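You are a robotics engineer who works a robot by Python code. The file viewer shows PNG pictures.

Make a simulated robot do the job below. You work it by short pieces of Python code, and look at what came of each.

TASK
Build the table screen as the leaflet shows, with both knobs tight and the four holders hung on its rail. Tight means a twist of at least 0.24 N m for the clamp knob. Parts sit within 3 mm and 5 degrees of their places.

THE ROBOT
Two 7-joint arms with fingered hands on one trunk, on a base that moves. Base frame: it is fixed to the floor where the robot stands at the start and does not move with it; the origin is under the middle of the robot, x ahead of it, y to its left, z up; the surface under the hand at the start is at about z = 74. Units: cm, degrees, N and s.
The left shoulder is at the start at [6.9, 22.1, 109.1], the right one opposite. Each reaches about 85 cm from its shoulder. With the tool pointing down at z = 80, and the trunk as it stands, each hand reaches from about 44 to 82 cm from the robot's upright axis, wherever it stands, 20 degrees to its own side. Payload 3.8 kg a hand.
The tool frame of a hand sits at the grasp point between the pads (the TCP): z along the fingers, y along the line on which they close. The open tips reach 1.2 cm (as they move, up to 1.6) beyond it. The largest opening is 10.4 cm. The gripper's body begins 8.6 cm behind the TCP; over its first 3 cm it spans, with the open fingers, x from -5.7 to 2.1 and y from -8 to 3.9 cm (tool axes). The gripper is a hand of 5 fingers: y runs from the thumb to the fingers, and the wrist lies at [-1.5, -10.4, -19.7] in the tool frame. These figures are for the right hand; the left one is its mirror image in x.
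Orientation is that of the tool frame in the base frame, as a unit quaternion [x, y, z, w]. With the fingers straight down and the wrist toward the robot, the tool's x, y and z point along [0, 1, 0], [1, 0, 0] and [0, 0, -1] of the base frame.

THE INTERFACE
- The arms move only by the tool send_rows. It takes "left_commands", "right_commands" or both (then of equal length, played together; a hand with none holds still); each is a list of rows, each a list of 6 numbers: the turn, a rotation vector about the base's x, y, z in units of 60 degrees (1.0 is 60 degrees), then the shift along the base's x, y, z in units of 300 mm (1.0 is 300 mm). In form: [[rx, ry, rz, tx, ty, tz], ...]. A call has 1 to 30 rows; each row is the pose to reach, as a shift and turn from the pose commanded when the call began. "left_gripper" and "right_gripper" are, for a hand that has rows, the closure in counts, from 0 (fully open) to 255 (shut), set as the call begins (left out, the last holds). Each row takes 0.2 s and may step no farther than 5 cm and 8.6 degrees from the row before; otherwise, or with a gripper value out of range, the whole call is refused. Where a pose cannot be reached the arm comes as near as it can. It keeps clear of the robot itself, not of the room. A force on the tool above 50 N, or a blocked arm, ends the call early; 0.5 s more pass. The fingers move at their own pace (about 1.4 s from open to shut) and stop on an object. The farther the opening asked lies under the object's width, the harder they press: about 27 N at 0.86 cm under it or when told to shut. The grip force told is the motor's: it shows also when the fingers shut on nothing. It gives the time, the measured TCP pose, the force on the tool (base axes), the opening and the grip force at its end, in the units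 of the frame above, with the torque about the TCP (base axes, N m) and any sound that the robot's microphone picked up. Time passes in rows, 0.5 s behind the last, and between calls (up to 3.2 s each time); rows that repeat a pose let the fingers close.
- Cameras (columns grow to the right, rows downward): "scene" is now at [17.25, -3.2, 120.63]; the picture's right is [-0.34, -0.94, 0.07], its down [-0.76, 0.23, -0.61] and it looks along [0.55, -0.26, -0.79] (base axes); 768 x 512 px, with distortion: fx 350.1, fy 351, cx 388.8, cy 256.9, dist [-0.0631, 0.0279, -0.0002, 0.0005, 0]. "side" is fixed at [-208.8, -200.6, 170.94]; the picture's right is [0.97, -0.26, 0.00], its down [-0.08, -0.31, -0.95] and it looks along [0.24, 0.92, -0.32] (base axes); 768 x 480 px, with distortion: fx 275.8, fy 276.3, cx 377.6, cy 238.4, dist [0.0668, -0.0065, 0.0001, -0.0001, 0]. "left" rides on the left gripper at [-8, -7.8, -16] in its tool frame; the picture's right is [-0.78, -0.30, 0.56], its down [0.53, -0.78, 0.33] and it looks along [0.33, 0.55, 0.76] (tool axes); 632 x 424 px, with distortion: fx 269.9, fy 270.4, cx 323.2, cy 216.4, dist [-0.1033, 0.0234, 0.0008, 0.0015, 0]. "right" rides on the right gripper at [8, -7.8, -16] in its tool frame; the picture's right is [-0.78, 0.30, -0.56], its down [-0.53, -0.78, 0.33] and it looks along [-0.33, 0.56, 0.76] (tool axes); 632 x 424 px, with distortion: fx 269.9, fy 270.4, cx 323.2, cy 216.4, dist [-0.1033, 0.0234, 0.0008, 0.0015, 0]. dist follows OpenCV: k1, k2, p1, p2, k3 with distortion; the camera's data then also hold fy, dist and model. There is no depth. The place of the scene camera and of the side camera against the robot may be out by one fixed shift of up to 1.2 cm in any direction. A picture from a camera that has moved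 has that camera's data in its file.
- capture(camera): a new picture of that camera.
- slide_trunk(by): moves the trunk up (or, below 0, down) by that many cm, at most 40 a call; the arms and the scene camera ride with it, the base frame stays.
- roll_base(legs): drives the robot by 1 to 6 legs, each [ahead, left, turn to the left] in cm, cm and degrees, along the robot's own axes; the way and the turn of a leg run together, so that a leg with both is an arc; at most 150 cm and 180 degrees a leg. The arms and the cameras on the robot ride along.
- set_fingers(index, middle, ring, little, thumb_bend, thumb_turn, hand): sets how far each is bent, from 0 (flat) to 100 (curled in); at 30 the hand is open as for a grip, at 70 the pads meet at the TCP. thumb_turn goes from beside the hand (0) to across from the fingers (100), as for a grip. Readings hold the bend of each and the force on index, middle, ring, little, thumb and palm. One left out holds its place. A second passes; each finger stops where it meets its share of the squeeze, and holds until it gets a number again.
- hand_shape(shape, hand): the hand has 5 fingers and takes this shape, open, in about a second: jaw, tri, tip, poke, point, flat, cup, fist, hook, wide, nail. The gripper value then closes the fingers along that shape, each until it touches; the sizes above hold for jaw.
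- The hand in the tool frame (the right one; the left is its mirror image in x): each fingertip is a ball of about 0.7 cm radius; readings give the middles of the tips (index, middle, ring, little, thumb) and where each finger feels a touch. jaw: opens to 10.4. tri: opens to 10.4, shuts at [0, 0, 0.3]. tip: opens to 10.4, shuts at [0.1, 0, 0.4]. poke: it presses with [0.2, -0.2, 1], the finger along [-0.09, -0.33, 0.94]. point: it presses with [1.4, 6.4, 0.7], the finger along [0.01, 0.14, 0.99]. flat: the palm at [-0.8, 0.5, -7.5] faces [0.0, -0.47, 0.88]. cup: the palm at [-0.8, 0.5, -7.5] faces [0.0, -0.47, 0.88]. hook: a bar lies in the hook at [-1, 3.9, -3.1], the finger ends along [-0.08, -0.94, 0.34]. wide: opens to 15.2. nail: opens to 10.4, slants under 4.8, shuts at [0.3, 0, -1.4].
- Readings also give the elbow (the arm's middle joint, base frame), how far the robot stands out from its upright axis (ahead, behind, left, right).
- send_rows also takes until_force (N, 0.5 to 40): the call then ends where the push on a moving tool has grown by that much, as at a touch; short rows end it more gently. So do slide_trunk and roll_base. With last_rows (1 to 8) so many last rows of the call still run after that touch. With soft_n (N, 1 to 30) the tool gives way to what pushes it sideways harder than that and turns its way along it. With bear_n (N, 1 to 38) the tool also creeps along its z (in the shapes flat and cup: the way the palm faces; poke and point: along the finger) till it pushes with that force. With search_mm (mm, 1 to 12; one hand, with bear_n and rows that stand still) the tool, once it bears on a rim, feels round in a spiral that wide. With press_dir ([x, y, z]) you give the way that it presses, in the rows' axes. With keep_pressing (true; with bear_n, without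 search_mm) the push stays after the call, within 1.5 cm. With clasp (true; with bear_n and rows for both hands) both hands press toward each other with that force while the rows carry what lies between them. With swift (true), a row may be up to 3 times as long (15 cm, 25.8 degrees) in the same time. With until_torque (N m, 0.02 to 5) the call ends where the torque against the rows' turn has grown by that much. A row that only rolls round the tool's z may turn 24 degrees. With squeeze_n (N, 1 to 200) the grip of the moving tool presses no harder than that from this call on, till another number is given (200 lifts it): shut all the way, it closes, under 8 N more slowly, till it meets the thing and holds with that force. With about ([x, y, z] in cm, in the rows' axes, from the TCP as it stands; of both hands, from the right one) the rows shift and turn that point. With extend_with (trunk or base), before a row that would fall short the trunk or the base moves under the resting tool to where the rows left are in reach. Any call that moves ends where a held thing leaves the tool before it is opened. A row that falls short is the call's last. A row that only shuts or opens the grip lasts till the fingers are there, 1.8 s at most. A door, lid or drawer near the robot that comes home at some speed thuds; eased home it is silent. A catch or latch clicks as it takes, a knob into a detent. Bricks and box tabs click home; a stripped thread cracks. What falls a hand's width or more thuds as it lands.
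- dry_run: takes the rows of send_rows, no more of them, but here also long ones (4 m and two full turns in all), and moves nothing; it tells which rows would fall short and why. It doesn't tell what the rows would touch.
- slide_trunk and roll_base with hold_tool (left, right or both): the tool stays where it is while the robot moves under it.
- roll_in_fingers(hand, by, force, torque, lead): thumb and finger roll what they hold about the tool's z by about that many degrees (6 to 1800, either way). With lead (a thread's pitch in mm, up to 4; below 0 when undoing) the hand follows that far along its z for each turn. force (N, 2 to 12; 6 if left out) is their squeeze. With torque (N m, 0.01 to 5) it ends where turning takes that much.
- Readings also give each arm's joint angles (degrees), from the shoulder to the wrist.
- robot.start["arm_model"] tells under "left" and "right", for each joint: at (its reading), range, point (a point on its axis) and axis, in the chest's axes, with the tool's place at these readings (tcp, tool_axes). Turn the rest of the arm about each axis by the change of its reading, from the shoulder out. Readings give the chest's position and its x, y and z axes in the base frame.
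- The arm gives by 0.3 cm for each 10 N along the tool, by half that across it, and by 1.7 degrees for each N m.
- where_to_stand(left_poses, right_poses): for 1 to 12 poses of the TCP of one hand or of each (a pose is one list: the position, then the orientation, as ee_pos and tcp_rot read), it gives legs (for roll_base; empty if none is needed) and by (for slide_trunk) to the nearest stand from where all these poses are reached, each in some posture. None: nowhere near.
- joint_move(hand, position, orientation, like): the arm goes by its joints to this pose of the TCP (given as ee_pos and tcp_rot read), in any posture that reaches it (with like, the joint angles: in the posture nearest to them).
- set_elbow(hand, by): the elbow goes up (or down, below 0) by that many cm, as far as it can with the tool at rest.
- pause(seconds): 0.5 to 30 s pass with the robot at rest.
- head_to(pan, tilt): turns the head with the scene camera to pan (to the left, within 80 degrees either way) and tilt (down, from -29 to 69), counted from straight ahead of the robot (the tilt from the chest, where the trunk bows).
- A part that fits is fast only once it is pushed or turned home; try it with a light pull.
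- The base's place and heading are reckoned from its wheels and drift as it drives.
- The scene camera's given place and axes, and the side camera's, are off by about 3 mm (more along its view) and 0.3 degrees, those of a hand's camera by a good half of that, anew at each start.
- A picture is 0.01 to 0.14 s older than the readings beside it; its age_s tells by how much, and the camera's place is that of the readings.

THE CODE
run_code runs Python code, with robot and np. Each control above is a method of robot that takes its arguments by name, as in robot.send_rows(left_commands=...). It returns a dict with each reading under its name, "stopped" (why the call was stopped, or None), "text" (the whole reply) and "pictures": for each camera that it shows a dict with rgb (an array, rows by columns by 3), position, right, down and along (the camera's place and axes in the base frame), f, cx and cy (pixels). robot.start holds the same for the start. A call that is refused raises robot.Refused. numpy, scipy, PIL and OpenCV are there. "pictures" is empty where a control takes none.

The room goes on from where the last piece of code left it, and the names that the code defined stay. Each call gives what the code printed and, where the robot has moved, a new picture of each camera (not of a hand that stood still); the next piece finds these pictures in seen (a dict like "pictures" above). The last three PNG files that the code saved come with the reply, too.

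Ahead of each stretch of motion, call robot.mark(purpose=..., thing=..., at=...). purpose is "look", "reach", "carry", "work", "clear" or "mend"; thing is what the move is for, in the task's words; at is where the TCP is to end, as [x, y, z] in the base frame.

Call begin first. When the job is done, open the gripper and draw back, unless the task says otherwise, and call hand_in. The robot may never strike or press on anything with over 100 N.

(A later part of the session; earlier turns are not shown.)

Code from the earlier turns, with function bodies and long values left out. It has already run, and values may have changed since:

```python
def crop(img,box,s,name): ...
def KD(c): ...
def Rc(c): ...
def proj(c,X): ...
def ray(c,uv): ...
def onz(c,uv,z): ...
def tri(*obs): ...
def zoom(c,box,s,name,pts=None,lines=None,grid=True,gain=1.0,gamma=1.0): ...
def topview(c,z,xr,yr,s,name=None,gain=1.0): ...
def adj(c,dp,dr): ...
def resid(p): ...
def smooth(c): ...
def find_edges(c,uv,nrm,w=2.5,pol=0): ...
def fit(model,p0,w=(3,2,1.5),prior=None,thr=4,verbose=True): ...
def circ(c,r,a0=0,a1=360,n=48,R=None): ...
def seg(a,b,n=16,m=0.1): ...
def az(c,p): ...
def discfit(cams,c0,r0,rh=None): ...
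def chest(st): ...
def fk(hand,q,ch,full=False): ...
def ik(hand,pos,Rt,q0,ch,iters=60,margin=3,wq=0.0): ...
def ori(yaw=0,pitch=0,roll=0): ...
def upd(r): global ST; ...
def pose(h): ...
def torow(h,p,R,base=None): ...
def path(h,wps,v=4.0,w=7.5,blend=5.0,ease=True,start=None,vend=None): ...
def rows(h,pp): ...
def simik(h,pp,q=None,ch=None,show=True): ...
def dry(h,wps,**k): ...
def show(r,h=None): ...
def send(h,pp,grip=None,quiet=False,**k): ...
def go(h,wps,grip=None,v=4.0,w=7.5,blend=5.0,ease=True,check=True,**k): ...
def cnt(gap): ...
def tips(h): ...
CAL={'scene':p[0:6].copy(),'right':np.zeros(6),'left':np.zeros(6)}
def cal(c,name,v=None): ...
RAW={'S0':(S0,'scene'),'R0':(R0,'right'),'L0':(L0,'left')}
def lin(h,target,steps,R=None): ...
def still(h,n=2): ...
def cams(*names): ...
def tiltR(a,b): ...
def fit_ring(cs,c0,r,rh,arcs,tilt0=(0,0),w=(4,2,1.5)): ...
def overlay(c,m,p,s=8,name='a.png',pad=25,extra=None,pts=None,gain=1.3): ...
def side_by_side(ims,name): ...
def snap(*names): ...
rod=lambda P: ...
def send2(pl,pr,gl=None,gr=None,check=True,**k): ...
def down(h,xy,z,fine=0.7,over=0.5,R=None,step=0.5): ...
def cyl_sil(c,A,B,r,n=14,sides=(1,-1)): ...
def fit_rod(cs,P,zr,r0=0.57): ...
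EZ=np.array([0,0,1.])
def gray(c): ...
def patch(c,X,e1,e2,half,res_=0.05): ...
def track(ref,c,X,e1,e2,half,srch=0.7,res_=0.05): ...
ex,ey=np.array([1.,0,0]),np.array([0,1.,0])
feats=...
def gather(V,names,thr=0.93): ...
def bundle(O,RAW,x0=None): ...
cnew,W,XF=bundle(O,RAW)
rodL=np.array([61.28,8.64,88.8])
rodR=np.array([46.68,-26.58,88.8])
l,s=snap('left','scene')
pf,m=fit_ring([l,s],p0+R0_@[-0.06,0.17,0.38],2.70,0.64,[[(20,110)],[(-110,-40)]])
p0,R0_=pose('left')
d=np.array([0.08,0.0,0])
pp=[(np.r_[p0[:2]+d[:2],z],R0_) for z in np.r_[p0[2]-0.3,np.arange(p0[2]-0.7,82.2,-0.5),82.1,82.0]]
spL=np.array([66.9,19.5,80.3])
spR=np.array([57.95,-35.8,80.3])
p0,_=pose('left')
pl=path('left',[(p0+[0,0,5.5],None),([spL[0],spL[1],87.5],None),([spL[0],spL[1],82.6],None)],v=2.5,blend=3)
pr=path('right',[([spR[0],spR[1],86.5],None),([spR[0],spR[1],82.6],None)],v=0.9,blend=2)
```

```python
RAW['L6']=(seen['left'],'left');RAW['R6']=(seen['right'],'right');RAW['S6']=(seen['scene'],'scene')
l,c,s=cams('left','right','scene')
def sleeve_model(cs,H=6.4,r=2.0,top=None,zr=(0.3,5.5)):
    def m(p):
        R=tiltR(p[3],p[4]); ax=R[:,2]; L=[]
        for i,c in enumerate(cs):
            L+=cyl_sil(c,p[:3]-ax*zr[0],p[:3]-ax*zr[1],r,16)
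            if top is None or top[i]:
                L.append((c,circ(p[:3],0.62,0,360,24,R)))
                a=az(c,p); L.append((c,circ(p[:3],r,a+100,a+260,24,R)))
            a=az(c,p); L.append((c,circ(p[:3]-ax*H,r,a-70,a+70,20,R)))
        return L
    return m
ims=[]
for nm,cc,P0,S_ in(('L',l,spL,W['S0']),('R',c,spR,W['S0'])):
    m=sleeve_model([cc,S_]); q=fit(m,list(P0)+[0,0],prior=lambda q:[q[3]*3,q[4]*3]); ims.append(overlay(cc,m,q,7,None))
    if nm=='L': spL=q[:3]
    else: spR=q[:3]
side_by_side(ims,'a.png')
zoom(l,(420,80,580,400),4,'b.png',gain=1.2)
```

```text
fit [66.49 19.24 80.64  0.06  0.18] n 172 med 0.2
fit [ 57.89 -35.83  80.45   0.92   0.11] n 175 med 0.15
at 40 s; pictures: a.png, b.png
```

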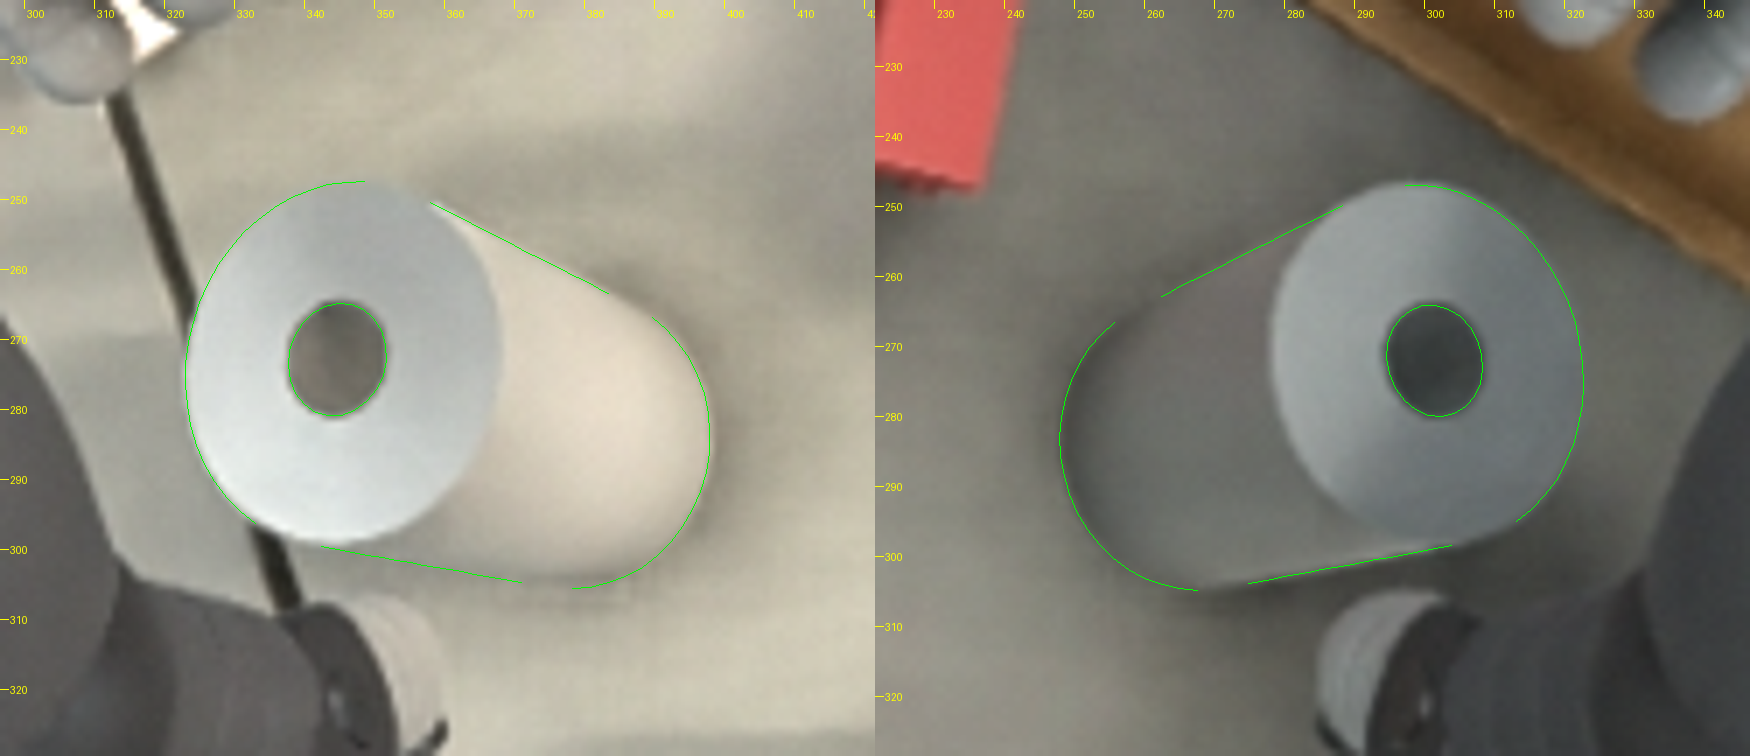

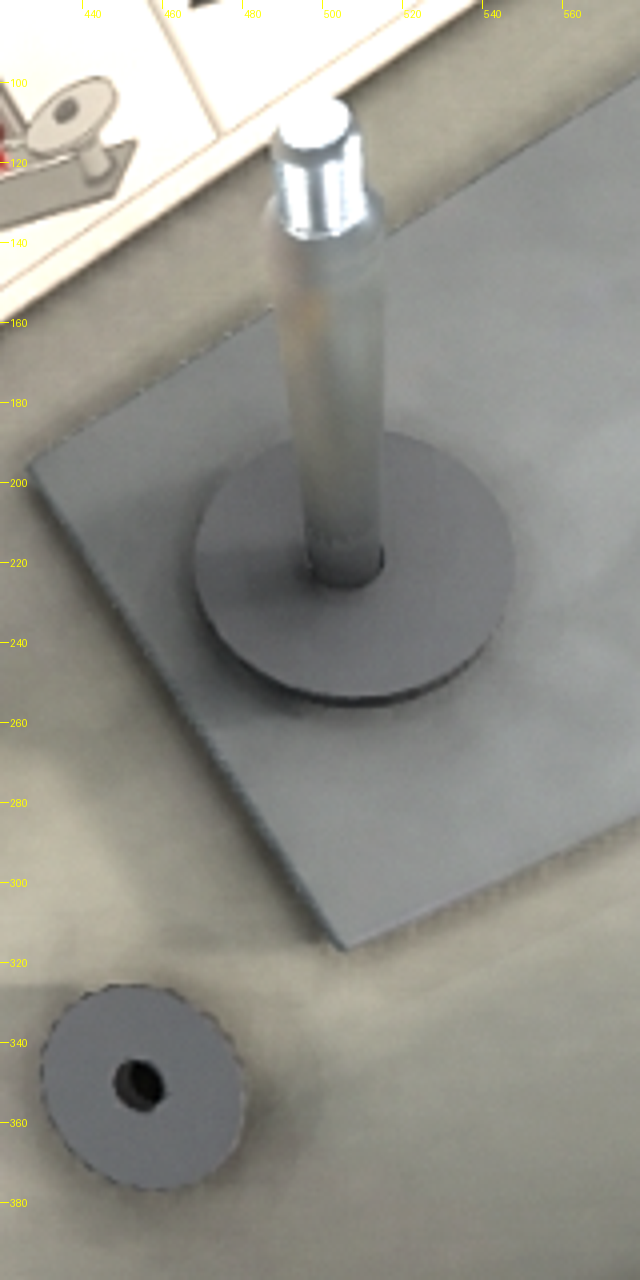

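```python
pl=path('left',[([66.72,19.40,79.85],None)],v=1.2); pr=path('right',[([57.92,-35.82,79.85],None)],v=1.2)
r=send2(pl,pr,check=False)
r=robot.send_rows(left_commands=[[0]*6],right_commands=[[0]*6],left_gripper=255,right_gripper=255,squeeze_n=12); show(r)
```

```text
t 42.2 stopped: None
  left [66.65 19.33 79.7 ] z [ 0.  0. -1.] y [ 0.93 -0.38  0.  ] F [-0.1, -0.3, -0.2] M [0.02, -0.02, -0.01] gap 6.39 grip 0.0 ff [0.0, 0.0, 0.0, 0.1, 0.0, 0.1]
   q [69.9, 40.1, -57.4, 78.8, 58.5, -58.6, 9.8] tips [[-0.91, 3.89, 0.45], [0.83, 3.91, 0.4], [2.53, -0.72, -5.57], [3.55, -0.75, -6.19], [0.06, -4.0, 0.27]]
  right [ 57.82 -35.79  79.69] z [ 0.  0. -1.] y [ 0.93 -0.38 -0.  ] F [-0.4, 0.1, 0.0] M [0.04, 0.03, 0.0] gap 6.33 grip 0.1 ff [0.0, 0.1, 0.0, 0.0, 0.1, 0.0]
   q [60.8, 67.2, -57.0, 103.2, 42.5, -67.5, 61.0] tips [[0.91, 3.81, 0.4], [-0.88, 3.88, 0.47], [-2.49, -0.7, -5.46], [-3.7, -0.78, -6.13], [-0.01, -3.89, 0.3]]
   left joints allow a turn about the tool's z of : [60.0, -120.0]
   right joints allow a turn about the tool's z of : [140.0, -140.0]
  err L [-0.07 -0.07 -0.15] R [-0.1   0.03 -0.16]
t 43.9 stopped: None
  left [66.65 19.33 79.7 ] z [ 0.  0. -1.] y [ 0.93 -0.38  0.  ] F [0.0, 0.1, 0.1] M [0.02, -0.02, 0.01] gap 3.05 grip 8.3 ff [2.1, 3.7, 0.1, 0.0, 5.8, 0.1]
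   q [69.9, 40.1, -57.4, 78.8, 58.5, -58.6, 9.8] tips [[-0.83, 1.95, 0.43], [0.84, 1.99, 0.42], [2.56, -0.62, -5.68], [3.59, -0.86, -6.29], [0.03, -2.77, 0.31]]
  right [ 57.83 -35.77  79.69] z [ 0.  0. -1.] y [ 0.93 -0.38 -0.  ] F [-0.1, 0.3, -0.1] M [-0.02, -0.04, 0.0] gap 3.17 grip 8.0 ff [3.8, 3.6, 0.0, 0.0, 7.7, 0.0]
   q [60.8, 67.2, -57.0, 103.2, 42.6, -67.5, 61.0] tips [[0.95, 2.15, 0.45], [-0.89, 2.06, 0.4], [-2.5, -0.68, -5.73], [-3.55, -0.8, -6.32], [-0.03, -2.59, 0.29]]
   left_mean force : [0.19, 0.11, 0.11]
   left_touch : [[-0.82, 1.41, 0.44], [0.46, 1.67, 0.42], None, None, [-0.14, -2.18, 0.3]]
   right_mean force : [-0.06, 0.01, 0.04]
   right_touch : [[0.6, 1.76, 0.37], [-0.68, 1.66, 0.42], None, None, [0.16, -2.1, 0.27]]
   left joints allow a turn about the tool's z of : [60.0, -120.0]
   right joints allow a turn about the tool's z of : [140.0, -140.0]
at 44 s; pictures: scene, right, left, side
```

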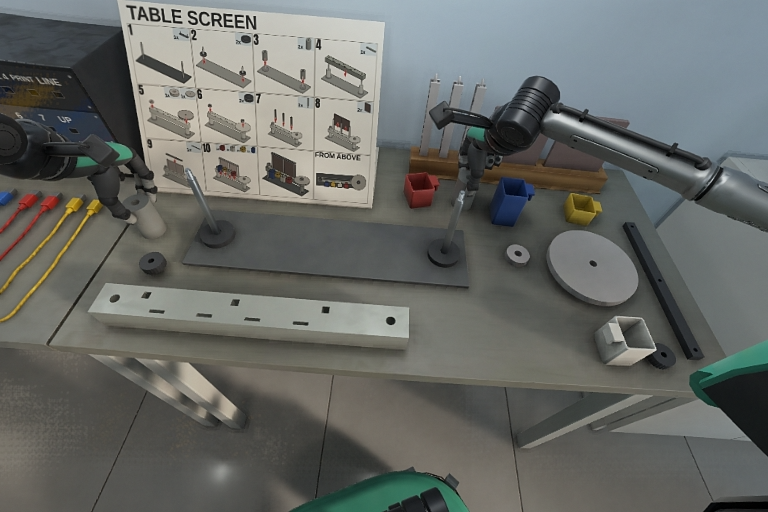

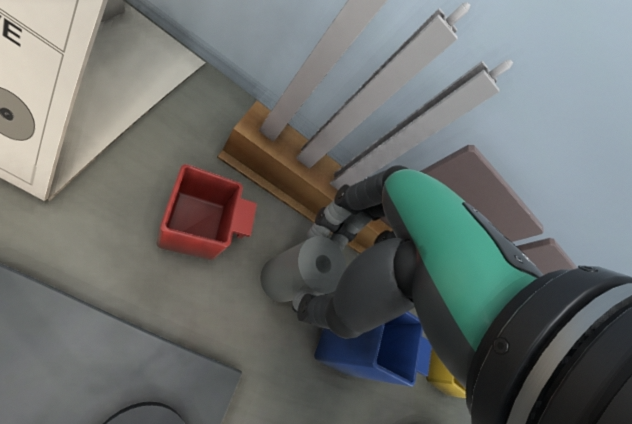

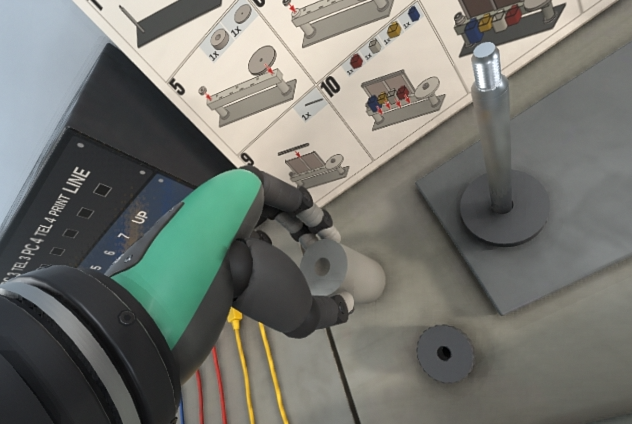

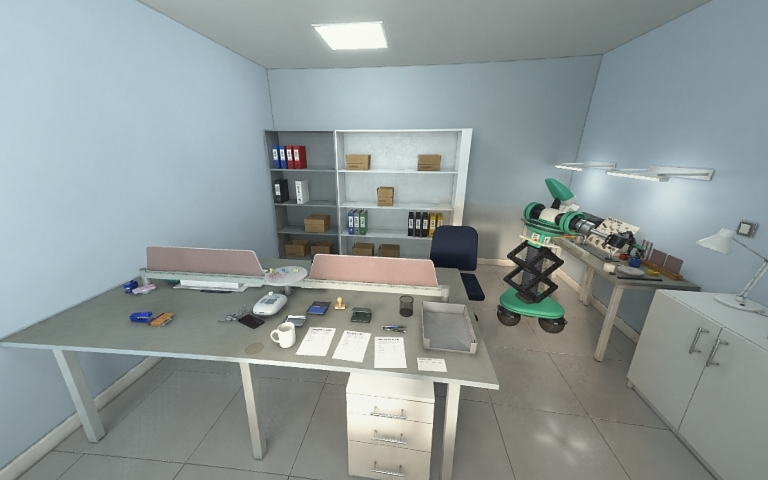

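```python
RAW['L7']=(seen['left'],'left');RAW['R7']=(seen['right'],'right')
robot.mark(purpose='carry',thing='grey sleeves onto the rods',at=[61.3,8.7,82.0])
PP={}
for h,rd,ih in(('left',rodL,[0,-0.22,0]),('right',rodR,[0,-0.1,0])):
    p0,R0_=pose(h); Rg=ori(-22) if h=='left' else ori(-10); tg=np.r_[(rd-Rg@ih)[:2],95.7]
    PP[h]=path(h,[(p0+[0,0,3],None),(np.r_[p0[:2]*0.9+tg[:2]*0.1,97.5],None),(tg+[0,0,3.3],Rg),(tg,None)],v=2.8,blend=3); simik(h,PP[h])
r=send2(PP['left'],PP['right'])
```

```text
left q [ 85.  34. -57.  94.  58. -81.  28.] elbow [ 32.  36. 103.] err 0.01 0.0 worst 0.02
right q [ 72.  77. -46. 133.  62. -87.  60.] elbow [ 15. -50. 107.] err 0.01 0.0 worst 0.02
t 47.2 stopped: None
  left [61.6   8.68 95.51] z [-0.  0. -1.] y [ 0.93 -0.37 -0.  ] F [0.2, -0.2, -0.9] M [0.01, 0.01, -0.02] gap 2.97 grip 12.2 ff [5.5, 5.5, 0.1, 0.0, 10.9, 0.0]
   q [84.2, 33.8, -56.6, 93.8, 57.4, -81.2, 28.5] tips [[-1.0, 1.89, 0.4], [0.88, 1.91, 0.4], [2.45, -0.53, -6.53], [3.72, -0.52, -6.97], [0.01, -2.71, 0.25]]
  right [ 46.84 -26.39  96.  ] z [-0. -0. -1.] y [ 0.98 -0.17  0.  ] F [-0.4, 0.3, -0.7] M [0.01, 0.01, 0.0] gap 3.08 grip 12.1 ff [5.9, 5.1, 0.1, 0.0, 9.7, 0.0]
   q [73.3, 77.0, -46.8, 132.9, 63.0, -87.7, 60.4] tips [[0.94, 2.2, 0.42], [-0.94, 1.99, 0.4], [-2.46, -0.36, -6.55], [-3.64, -0.67, -7.01], [0.11, -2.52, 0.35]]
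   left_touch : [[-0.84, 1.45, 0.4], [0.58, 1.44, 0.44], None, None, [-0.1, -2.14, 0.27]]
   right_touch : [[0.65, 1.71, 0.42], [-0.66, 1.64, 0.37], None, None, [0.27, -2.03, 0.28]]
   left joints allow a turn about the tool's z of : [100.0, -130.0]
   right joints allow a turn about the tool's z of : [120.0, -220.0]
  err L [ 0.12  0.12 -0.19] R [0.06 0.21 0.3 ]
at 47 s; pictures: scene, right, left, side
```

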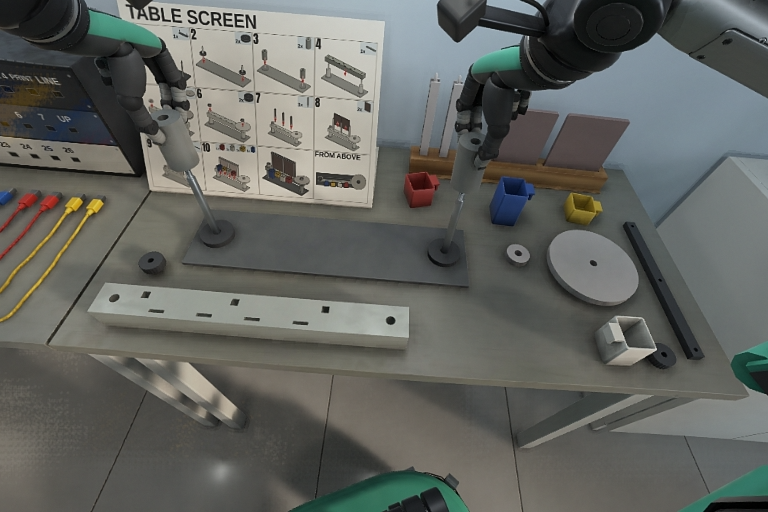

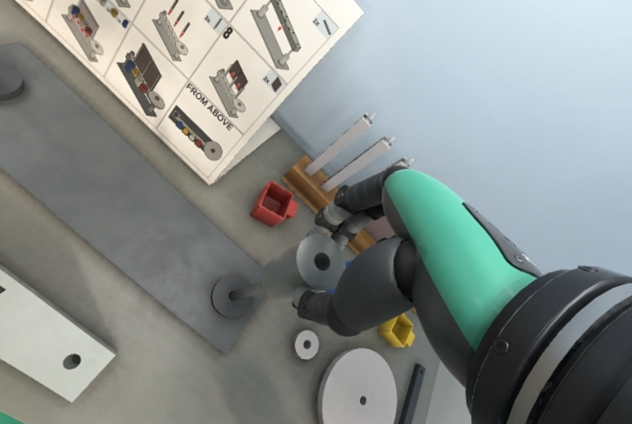

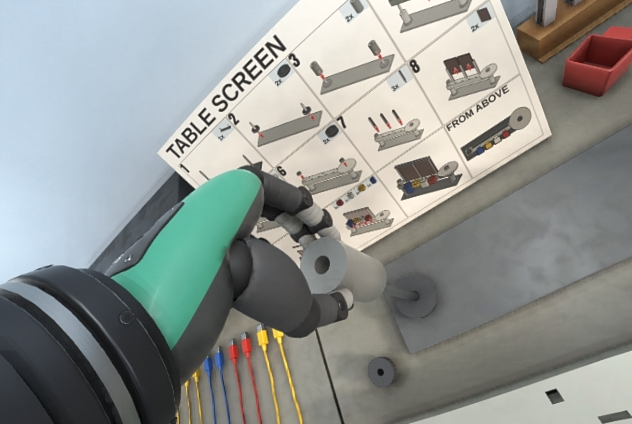

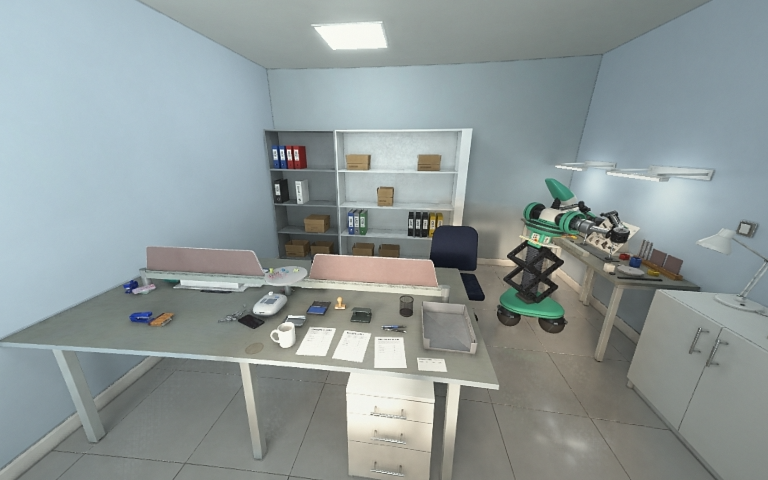

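```python
RAW['L8']=(seen['left'],'left');RAW['R8']=(seen['right'],'right');RAW['S8']=(seen['scene'],'scene')
feats=[(nm,XF.get(nm,X),e1,e2,h_,rf) for nm,X,e1,e2,h_,rf in feats]
trayc=np.array([36.6,-49.9,76.25]); feats.append(('tray',onz(W['S0'],(593,262.5),76.25),ex,ey,1.3,'S0'))
for i,uv in enumerate([(632,225.3),(659.7,279.5),(695.5,349)]): feats.append((f'bar{i}',onz(W['S0'],uv,75.1),ex,ey,0.65,'S0'))
V={k:cal(*v) for k,v in RAW.items()}
O=gather(V,[k for k in V if k[0]!='S'])
for nm,last in(('spL',6),('spR',6),('pad1',4)):
    O[nm]=(O[nm][0],[(a,uv) for a,uv in O[nm][1] if int(a[1:])<=last])
cnew,W,XF=bundle(O,RAW)
for k,v in XF.items():
    if not k.startswith('lf'): print(k,v)
```

```text
S0 17 med px 0.09 
R0 17 med px 0.06 [ 0.02 -0.01 -0.01 -0.    0.05 -0.03]
L0 84 med px 0.06 [ 0.14  0.02 -0.03 -0.04  0.05  0.05]
R2 19 med px 0.08 [-0.01  0.01  0.03  0.01 -0.02  0.01]
R3 64 med px 0.07 [ 0.02  0.1   0.02 -0.05 -0.03 -0.01]
L4 26 med px 0.08 [-0.01  0.   -0.04  0.   -0.02  0.06]
R4 6 med px 0.08 [-0.05 -0.05 -0.04  0.04 -0.04  0.01]
S4 85 med px 0.06 
L5 57 med px 0.04 [ 0.08  0.01 -0.05  0.    0.08 -0.07]
L6 26 med px 0.06 [-0.01  0.02  0.09 -0.02 -0.   -0.01]
L7 17 med px 0.06 [-0.08 -0.03  0.03  0.02 -0.01  0.02]
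L8 60 med px 0.04 [-0.02 -0.03  0.03  0.02 -0.04 -0.02]
R8 31 med px 0.04 [ 0.01 -0.01 -0.   -0.    0.05  0.01]
{'scene': array([-0.54,  0.22,  0.08,  0.18,  0.06,  0.21]), 'right': array([ 0.01,  0.  , -0.06, -0.03, -0.02, -0.09]), 'left': array([ 0.08, -0.02, -0.05, -0.13,  0.11,  0.11])}
railL [50.73 22.05 77.89]
railR [ 36.3  -13.2   77.92]
sq1 [50.   17.93 77.91]
sq2 [45.33  6.37 77.91]
sq3 [40.63 -5.21 77.91]
sl1 [47.04 16.55 77.89]
sl2 [44.58 10.52 77.9 ]
sl3 [42.1   4.47 77.91]
sl4 [39.64 -1.58 77.9 ]
spR [ 57.87 -35.78  80.54]
spL [66.69 19.38 80.46]
washer [ 42.94 -39.17  75.15]
knobL [58.1  18.65 75.73]
pad1 [ 33.92 -22.06  74.93]
tray [ 36.67 -49.94  76.32]
bar0 [ 42.26 -65.22  75.14]
bar1 [ 30.6  -60.44  75.25]
at 47 s; pictures: none, as the robot has not moved
```

```python
CAL.update({k:v.copy() for k,v in cnew.items()})
s=cal(*RAW['S8']); ims=[]; FIT={}
for h,cc,rd in(('left',W['L8'],rodL),('right',W['R8'],rodR)):
    p0,R0_=pose(h)
    m=sleeve_model([cc,s],top=[True,False],zr=(2.2,5.8)); q=fit(m,list(p0+R0_@[0,-0.2,-0.7])+[0,0],prior=lambda q:[q[3]*.3,q[4]*.3])
    pr_,mr=fit_rod([cc,s],rd,[(76,80.5),(76.5,86)])
    bot=q[:3]-tiltR(q[3],q[4])[:,2]*6.4; print(h,'bottom',bot,'in hand',R0_.T@(q[:3]-p0)); FIT[h]=(q,bot,pr_)
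    ims+=[overlay(cc,m,q,5,None,extra=[x[1] for x in mr(pr_)[:2]],pad=12),overlay(s,m,q,6,None,extra=[x[1] for x in mr(pr_)[2:]]+[circ(rd,0.3)],pad=12)]
side_by_side(ims[:2],'a.png');side_by_side(ims[2:],'b.png')
print(fit_rod([W['L6'],W['L7'],W['S0'],W['L5']],rodL,[(76,86),(76,86),(75.5,86),(75,84)])[0],fit_rod([W['S0'],W['R0'],W['R2'],W['L4']],rodR,[(75.5,86),(75.5,86),(76,86),(79,86)])[0])
```

```text
fit [61.71  8.69 96.13 -1.09  2.26] n 130 med 0.18
fit [61.13  8.72  0.46] n 73 med 0.12
left bottom [61.46  8.56 89.73] in hand [ 0.05  0.1  -0.62]
fit [ 46.97 -26.51  96.68  -1.18   1.83] n 106 med 0.44
fit [ 46.62 -26.53   0.61] n 64 med 0.09
right bottom [ 46.77 -26.65  90.28] in hand [-0.1   0.15 -0.68]
fit [61.25  8.58  0.57] n 75 med 0.18
fit [ 46.67 -26.55   0.59] n 131 med 0.08
[61.25  8.58  0.57] [ 46.67 -26.55   0.59]
at 47 s; pictures: a.png, b.png
```

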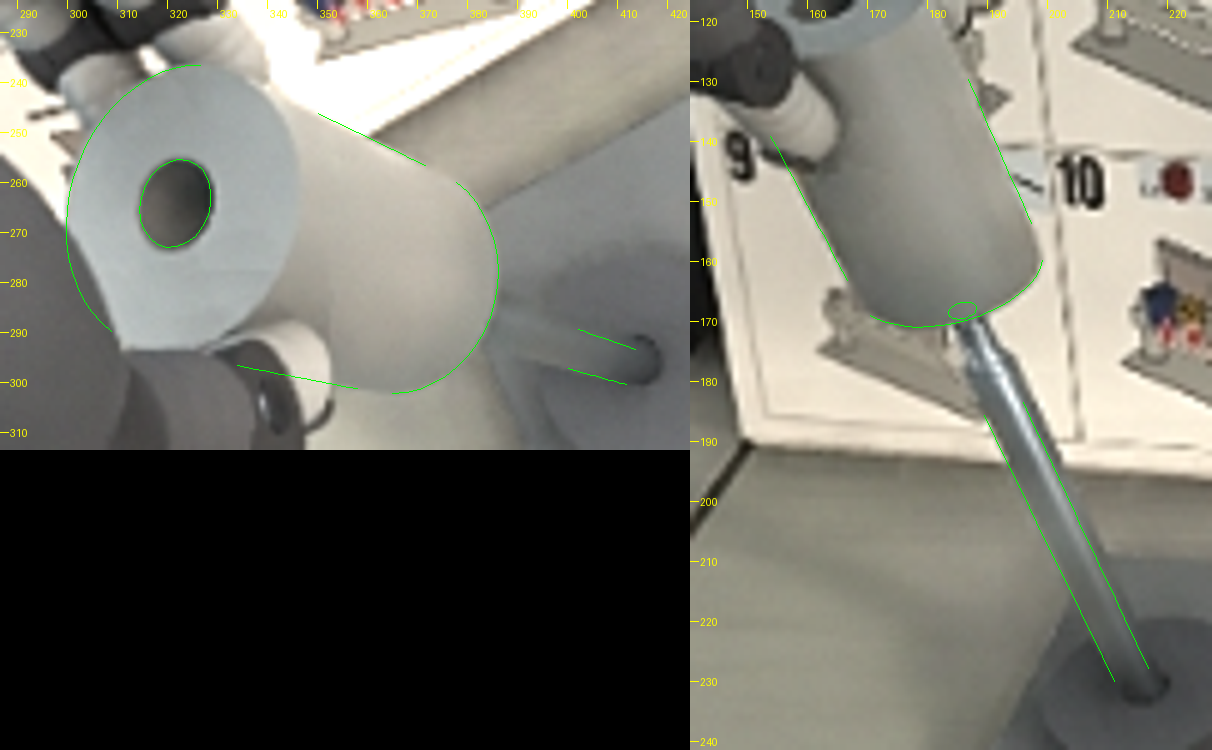

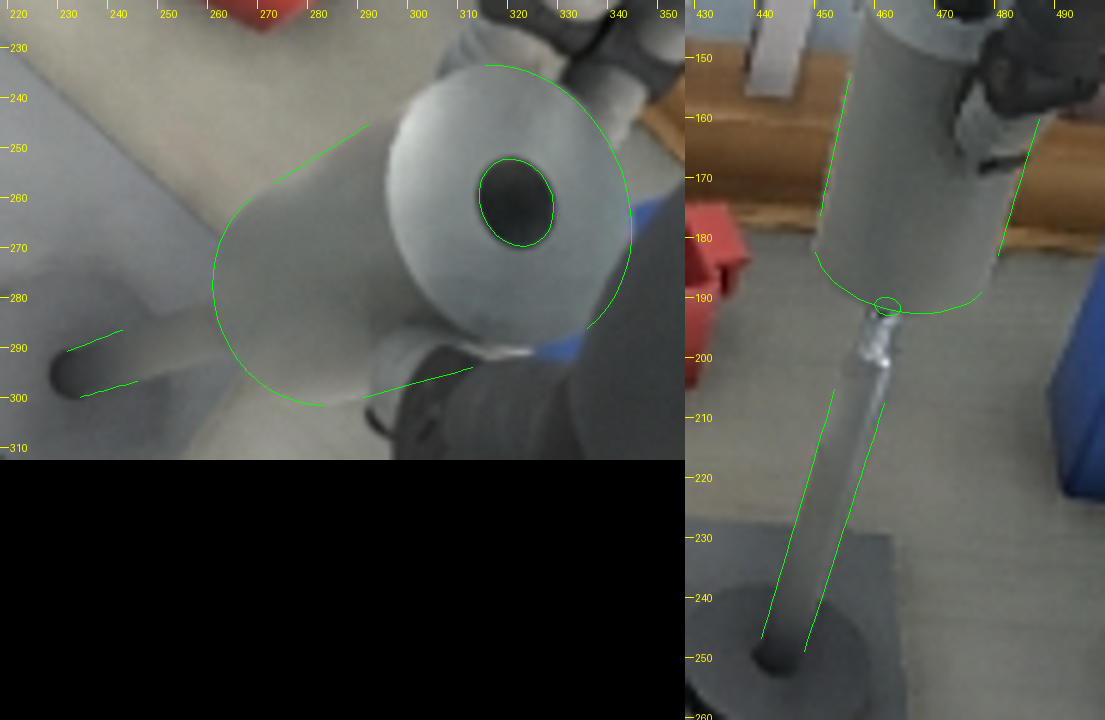

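```python
rodL=np.array([61.25,8.58,88.85]); rodR=np.array([46.66,-26.55,88.85])
PP={}
for h,rd in(('left',rodL),('right',rodR)):
    p0,R0_=pose(h); q,bot,_=FIT[h]; dR=tiltR(-0.7*q[3],-0.7*q[4])
    p1=bot+dR@(p0-bot)+np.r_[rd[:2]-bot[:2],0]; R1=dR@R0_; print(h,p1-p0)
    Rh=tiltR(-0.35*q[3],-0.35*q[4])@R0_
    zs=np.linspace(p0[2]-0.6,81.6,28)
    PP[h]=[((p0+p1)/2-[0,0,0.05],Rh),(p1-[0,0,0.25],R1)]+[(np.r_[p1[:2],z],R1) for z in zs]
r=send2(PP['left'],PP['right'],until_force=5)
```

```text
left [-0.37 -0.06  0.  ]
right [-0.24  0.01  0.  ]
t 54.0 stopped: stopped in row 30 (right hand): the force on the tool changed by as much as was asked; the commanded pose now lies on the row's line, as far along as the tool got
  left [61.24  8.62 82.  ] z [ 0.03  0.01 -1.  ] y [ 0.93 -0.37  0.02] F [-0.2, 0.5, -1.0] M [0.0, 0.01, 0.01] gap 2.84 grip 12.0 ff [5.9, 5.2, 0.0, 0.0, 11.4, 0.0]
   q [70.8, 36.4, -62.8, 95.5, 45.7, -66.5, 31.8] tips [[-1.0, 1.89, 0.4], [0.88, 1.91, 0.4], [2.55, -0.29, -6.51], [3.72, -0.52, -6.97], [-0.12, -2.67, 0.26]]
  right [ 46.62 -26.71  81.69] z [ 0.02  0.01 -1.  ] y [ 0.98 -0.17  0.02] F [0.1, -2.2, 0.5] M [0.03, -0.01, 0.0] gap 3.02 grip 11.4 ff [6.1, 5.1, 0.0, 0.0, 10.0, 0.1]
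   q [55.2, 79.7, -57.6, 133.4, 39.7, -68.8, 70.6] tips [[0.94, 2.2, 0.42], [-0.94, 1.99, 0.4], [-2.46, -0.36, -6.55], [-3.64, -0.67, -7.01], [0.11, -2.52, 0.35]]
   left_touch : [[-0.73, 1.35, 0.43], [0.6, 1.47, 0.37], None, None, [-0.16, -2.18, 0.39]]
   right_touch : [[0.69, 1.73, 0.33], [-0.73, 1.61, 0.44], None, None, [0.26, -2.13, 0.26]]
   left joints allow a turn about the tool's z of : [100.0, -130.0]
   right joints allow a turn about the tool's z of : [100.0, -230.0]
   stopped in row 30 (right hand) : the force on the tool changed by as much as was asked; the commanded pose now lies on the row's line, as far along as the tool got
  err L [0.01 0.   0.4 ] R [ 0.02 -0.33  0.09]
at 54 s; pictures: scene, right, left, side
```

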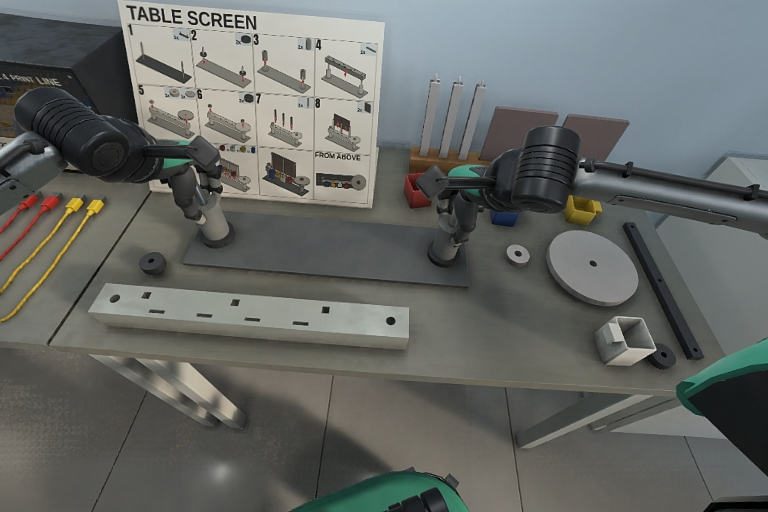

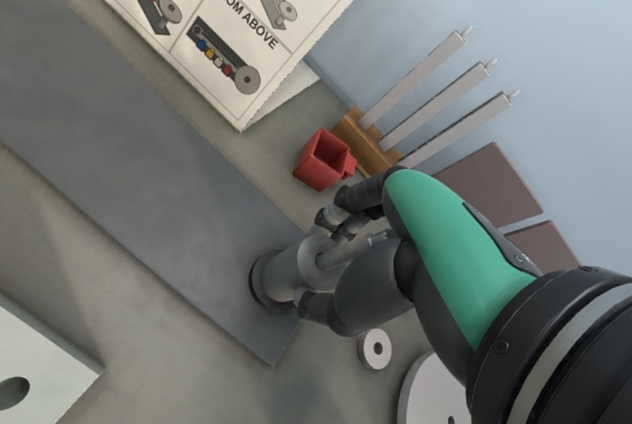

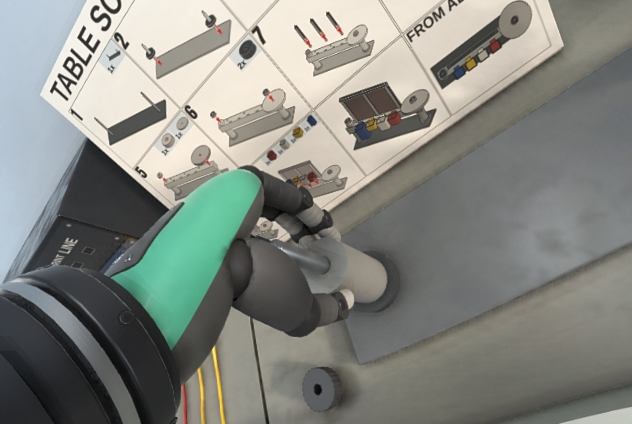

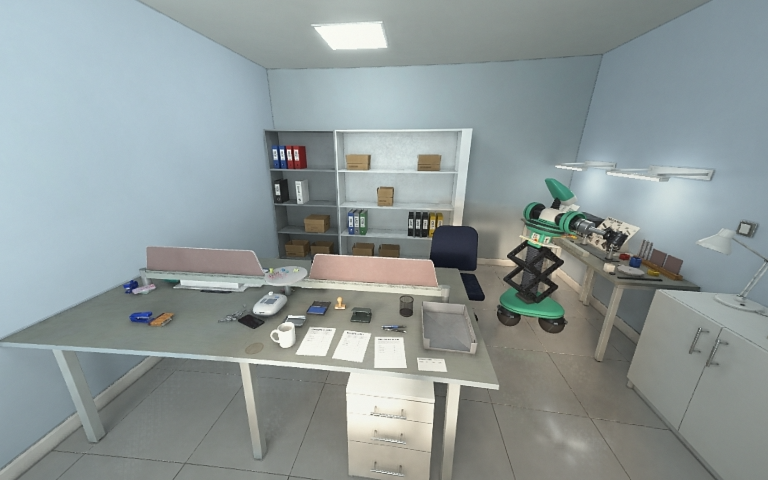

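```python
hl,hr=XF['railL'],XF['railR']; ub=(hl-hr)*[1,1,0]; Lh=np.linalg.norm(ub); ub/=Lh; ua=np.array([ub[1],-ub[0],0]); rc=(hl+hr)/2
RR0=np.array([ua,ub,EZ]).T; yaw_rail=np.degrees(np.arctan2(ua[1],ua[0]))
RAIL={k:RR0.T@(XF[k]-rc) for k in('railL','railR','sq1','sq2','sq3','sl1','sl2','sl3','sl4')}
print(Lh,np.linalg.norm(rodL-rodR),yaw_rail,RAIL)
def railm(p):
    f,b,l_,r_,h=p; P=lambda a,bb,z=0:rc+RR0@[a,bb,z]; L=[]
    for c in(W['S0'],W['L0'],W['R3']):
        L+=[(c,seg(P(f,-18),P(f,18),30)),(c,seg(P(b,-18),P(b,18),30))] if c is not W['S0'] else [(c,seg(P(b,-18),P(b,18),30)),(c,seg(P(f,-18),P(f,18),30))]
    L+=[(W['S0'],seg(P(f,l_),P(b,l_))),(W['L0'],seg(P(f,l_),P(b,l_))),(W['S0'],seg(P(f,r_),P(b,r_))),(W['R2'],seg(P(f,r_),P(b,r_))),(W['R2'],seg(P(f,r_,-h),P(b,r_,-h)))]
    return L
rp=fit(railm,[-2.2,2.2,21.7,-21.7,3.8])
rodc=(rodL+rodR)/2; ubr=(rodL-rodR)/np.linalg.norm(rodL-rodR); uar=np.array([ubr[1],-ubr[0],0]); yaw_rod=np.degrees(np.arctan2(uar[1],uar[0])); print(rodc,yaw_rod)
for off in(12,):
    PP={}
    for h,sg in(('left',1),('right',-1)):
        p0,_=pose(h); g=np.r_[(rc+sg*off*ub)[:2],76.7]; e=np.r_[(rodc+sg*off*ubr)[:2],93]
        PP[h]=[(p0+[0,0,10],ori(yaw_rail)),(g+[0,0,12],ori(yaw_rail)),(g,ori(yaw_rail)),(g+[0,0,17],ori(yaw_rail)),(e,ori(yaw_rod)),(e-[0,0,9],ori(yaw_rod))]
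        simik(h,path(h,PP[h][:3]));simik(h,path(h,PP[h][:4]))
    print(robot.dry_run(left_commands=rows('left',PP['left']),right_commands=rows('right',PP['right']))['text'])
```

```text
38.090507919264915 38.03925603899214 -22.263775385281 {'railL': array([ 0.  , 19.05, -0.01]), 'railR': array([  0.  , -19.05,   0.01]), 'sq1': array([ 0.88, 14.96, -0.  ]), 'sq2': array([0.94, 2.49, 0.  ]), 'sq3': array([  0.98, -10.  ,   0.  ]), 'sl1': array([-1.34, 12.56, -0.02]), 'sl2': array([-1.33,  6.05, -0.01]), 'sl3': array([-1.32, -0.49, -0.  ]), 'sl4': array([-1.32, -7.02, -0.01])}
fit [ -2.3    2.31  21.46 -21.52   3.96] n 257 med 0.12
[53.95 -8.98 88.85] -22.55382264382234
left q [ 54.  62. -61. 124.  41. -59.  41.] elbow [19. 47. 98.] err 0.0 0.0 worst 0.0
left q [ 72.  62. -50. 128.  65. -79.  37.] elbow [ 21.  47. 103.] err 0.0 0.0 worst 0.0
right q [  83.   36. -100.  131.   32. -104.  118.] elbow [ 31. -37. 100.] err 0.0 0.0 worst 0.01
right q [ 106.   36.  -84.  136.   65. -112.  116.] elbow [ 32. -37. 111.] err 0.0 0.0 worst 0.01
every row is in reach
left fingertips at the last pose, as now bent (base frame): [[59.9, 0.4, 83.6], [60.6, 2.1, 83.6], [59.1, 4.4, 90.5], [59.5, 5.6, 91.0], [56.0, 2.9, 83.7]]
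right fingertips at the last pose, as now bent (base frame): [[51.6, -19.9, 83.6], [50.8, -21.5, 83.6], [47.9, -22.1, 90.6], [47.3, -23.1, 91.0], [47.0, -18.9, 83.7]]
at 54 s; pictures: scene, side
```

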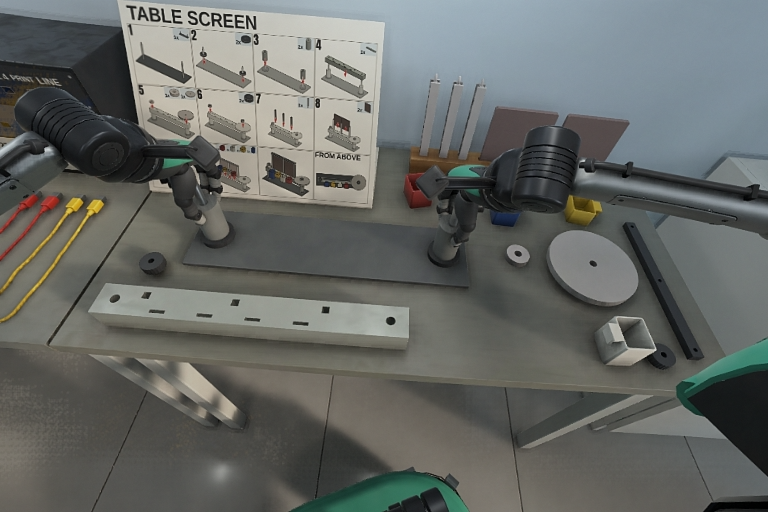

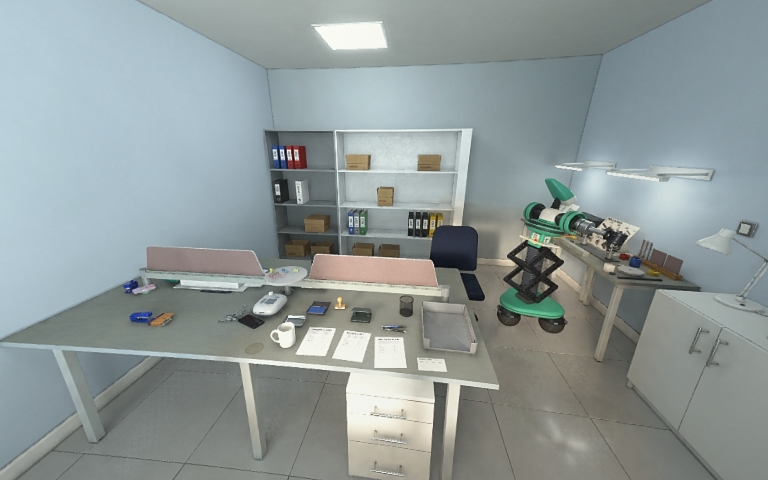

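```python
robot.mark(purpose='clear',thing='grey sleeves',at=[61.2,8.6,91])
r=robot.send_rows(left_commands=[[0]*6],right_commands=[[0]*6],left_gripper=cnt(7.0),right_gripper=cnt(7.0)); show(r)
robot.mark(purpose='reach',thing='rail',at=[48.0,15.5,76.8])
PP={}
for h,sg in(('left',1),('right',-1)):
    p0,_=pose(h); g=np.r_[(rc+sg*12*ub)[:2],80.5]
    PP[h]=path(h,[(p0+[0,0,11.5],None),(np.r_[0.35*p0[:2]+0.65*g[:2],92],ori(yaw_rail)),(g+[0,0,5],None),(g,None)],v=3.2,blend=3); print(len(PP[h])); simik(h,PP[h])
r=send2(PP['left'],PP['right'])
```

```text
t 55.7 stopped: None
  left [61.25  8.61 82.05] z [ 0.03  0.01 -1.  ] y [ 0.93 -0.37  0.02] F [0.3, -0.2, -0.3] M [-0.03, 0.01, 0.01] gap 7.21 grip 0.2 ff [0.1, 0.1, 0.0, 0.1, 0.1, 0.0]
   q [70.8, 36.4, -62.8, 95.5, 45.6, -66.4, 31.8] tips [[-0.98, 4.18, 0.45], [0.92, 4.17, 0.42], [2.48, -0.65, -5.62], [3.74, -0.85, -6.32], [-0.02, -4.29, 0.28]]
  right [ 46.58 -26.43  81.63] z [ 0.02  0.01 -1.  ] y [ 0.98 -0.17  0.02] F [-0.2, -0.1, -0.2] M [-0.02, -0.06, 0.04] gap 6.97 grip 0.0 ff [0.1, 0.1, 0.1, 0.0, 0.0, 0.0]
   q [55.2, 79.5, -57.7, 133.5, 39.5, -68.9, 70.8] tips [[0.85, 4.16, 0.37], [-0.88, 4.23, 0.41], [-2.51, -0.75, -5.58], [-3.6, -0.9, -6.32], [-0.01, -4.26, 0.35]]
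   left_mean force : [-0.27, 0.1, -0.32]
   right_mean force : [0.14, -0.64, 0.2]
   left joints allow a turn about the tool's z of : [100.0, -130.0]
   right joints allow a turn about the tool's z of : [100.0, -230.0]
13
left q [ 57.  63. -59. 126.  47. -63.  40.] elbow [19. 47. 99.] err 0.01 0.0 worst 0.02
14
right q [  84.   36.  -93.  134.   37. -108.  115.] elbow [ 31. -37. 101.] err 0.01 0.0 worst 0.02
t 58.9 stopped: None
  left [48.05 15.32 80.23] z [-0.  0. -1.] y [ 0.93 -0.37 -0.  ] F [0.6, -0.5, 0.1] M [-0.01, -0.01, -0.03] gap 7.21 grip 0.0 ff [0.1, 0.0, 0.0, 0.1, 0.1, 0.1]
   q [57.3, 62.9, -58.9, 126.6, 46.1, -63.6, 40.4] tips [[-0.98, 4.18, 0.45], [0.92, 4.17, 0.42], [2.51, -0.57, -5.53], [3.62, -0.9, -6.1], [-0.02, -4.29, 0.28]]
  right [38.98 -6.8  80.55] z [ 0.  0. -1.] y [ 0.93 -0.37  0.  ] F [1.3, 0.7, -0.7] M [0.02, 0.04, 0.01] gap 6.99 grip 0.0 ff [0.1, 0.0, 0.1, 0.0, 0.0, 0.0]
   q [89.3, 36.2, -97.8, 134.9, 39.7, -105.5, 118.5] tips [[0.85, 4.16, 0.37], [-0.88, 4.23, 0.41], [-2.47, -0.71, -5.48], [-3.6, -0.74, -6.22], [-0.01, -4.26, 0.35]]
   left joints allow a turn about the tool's z of : [210.0, -130.0]
   right joints allow a turn about the tool's z of : [50.0, -280.0]
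  err L [-0.01 -0.21 -0.27] R [ 0.01 -0.12  0.05]
at 59 s; pictures: scene, right, left, side
```

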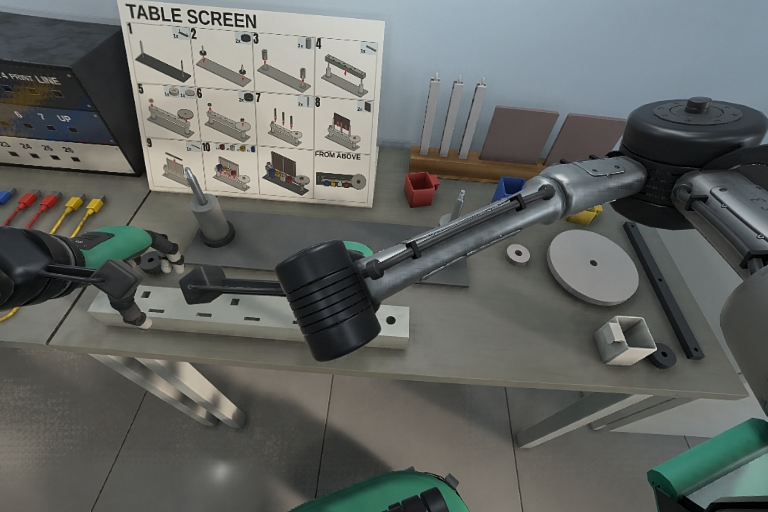

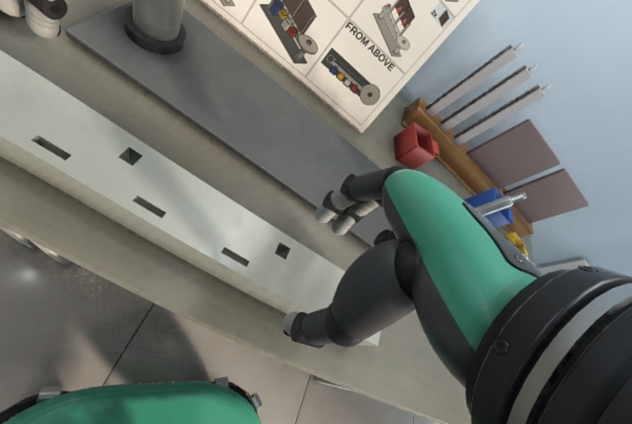

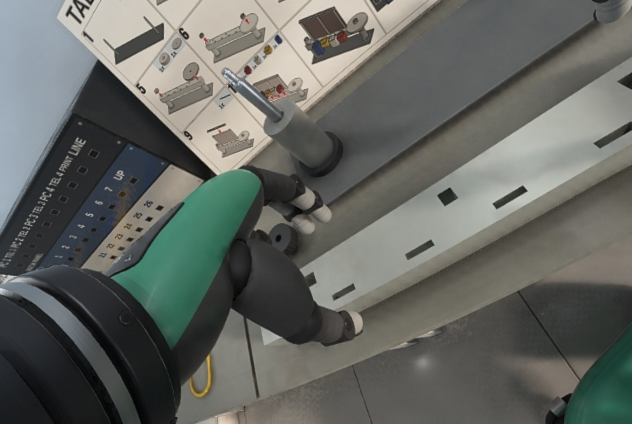

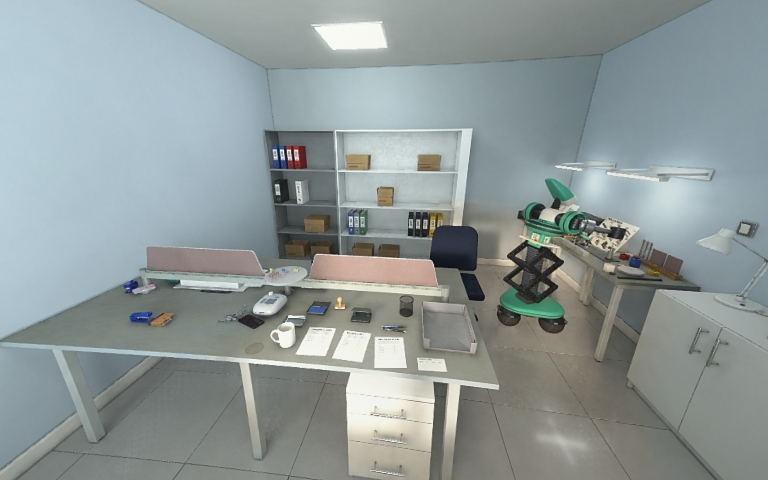

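```python
RAW['L9']=(seen['left'],'left');RAW['R9']=(seen['right'],'right')
l,c=cams('left','right')
for cc in(l,c):
    print([(k,np.round(t[2],2),round(float(t[1]),2)) for k in('sq1','sq2','sq3','sl1','sl2','sl3','sl4') for t in [track(W['S0'],cc,XF[k],ex,ey,1.2)] if t and t[1]>0.8])
PP={h:path(h,[(np.r_[(rc+sg*12*ub+0.1*ua)[:2],76.9],ori(yaw_rail))],v=1.3) for h,sg in(('left',1),('right',-1))}
r=send2(PP['left'],PP['right'])
r=robot.send_rows(left_commands=[[0]*6]*2,right_commands=[[0]*6]*2,left_gripper=255,right_gripper=255,squeeze_n=20); show(r)
```

```text
[('sq2', array([0.03, 0.11]), 0.97), ('sl1', array([-0.01,  0.07]), 0.95), ('sl2', array([0.01, 0.11]), 0.99), ('sl3', array([0.  , 0.11]), 0.97)]
[('sq2', array([-0.  , -0.08]), 0.96), ('sq3', array([-0.04, -0.07]), 0.98), ('sl3', array([-0.04, -0.07]), 0.98), ('sl4', array([-0.04, -0.07]), 0.94)]
t 60.3 stopped: None
  left [48.25 15.5  77.07] z [ 0.  0. -1.] y [ 0.92 -0.39  0.  ] F [-0.6, 1.2, 0.4] M [0.0, -0.01, 0.0] gap 7.21 grip 0.1 ff [0.1, 0.0, 0.1, 0.0, 0.1, 0.0]
   q [54.2, 62.0, -60.6, 124.0, 42.4, -59.8, 39.9] tips [[-0.98, 4.18, 0.45], [0.92, 4.17, 0.42], [2.51, -0.57, -5.53], [3.62, -0.9, -6.1], [-0.02, -4.29, 0.28]]
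  right [38.95 -6.74 76.97] z [-0. -0. -1.] y [ 0.92 -0.38  0.  ] F [-0.4, 0.5, 0.2] M [-0.03, -0.03, -0.02] gap 6.99 grip 0.1 ff [0.1, 0.1, 0.0, 0.0, 0.0, 0.0]
   q [85.8, 35.1, -101.5, 131.7, 34.5, -103.4, 119.6] tips [[0.85, 4.16, 0.37], [-0.88, 4.23, 0.41], [-2.47, -0.71, -5.48], [-3.6, -0.74, -6.22], [-0.01, -4.26, 0.35]]
   left joints allow a turn about the tool's z of : [200.0, -70.0]
   right joints allow a turn about the tool's z of : [50.0, -90.0]
  err L [0.1  0.01 0.17] R [-0.11 -0.02  0.07]
t 62.2 stopped: None
  left [48.21 15.5  77.07] z [ 0.  0. -1.] y [ 0.92 -0.39  0.  ] F [-1.4, 0.1, 0.0] M [-0.01, -0.03, -0.05] gap 3.77 grip 19.3 ff [8.9, 9.8, 0.1, 0.0, 19.6, 0.0]
   q [54.2, 62.1, -60.6, 124.0, 42.4, -59.8, 40.0] tips [[-0.76, 2.45, 0.48], [0.93, 2.29, 0.43], [2.51, -0.7, -5.83], [3.51, -0.82, -6.48], [-0.02, -3.29, 0.3]]
  right [38.91 -6.72 76.98] z [-0. -0. -1.] y [ 0.92 -0.38  0.  ] F [-0.1, 0.5, 0.6] M [-0.01, 0.02, 0.03] gap 3.84 grip 19.8 ff [8.5, 10.0, 0.1, 0.0, 19.0, 0.0]
   q [85.8, 35.1, -101.4, 131.8, 34.5, -103.4, 119.6] tips [[0.92, 2.58, 0.36], [-0.86, 2.48, 0.42], [-2.55, -0.67, -5.88], [-3.6, -0.77, -6.62], [-0.03, -3.04, 0.36]]
   left_mean force : [0.07, -0.04, 0.06]
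   left_touch : [[-0.8, 1.89, 0.37], [0.9, 1.94, 0.44], None, None, [-0.02, -2.74, 0.26]]
   right_mean force : [0.04, 0.06, -0.22]
   right_touch : [[0.88, 2.16, 0.42], [-0.9, 2.07, 0.4], None, None, [-0.04, -2.5, 0.35]]
   left joints allow a turn about the tool's z of : [200.0, -70.0]
   right joints allow a turn about the tool's z of : [50.0, -90.0]
at 62 s; pictures: scene, right, left, side
```

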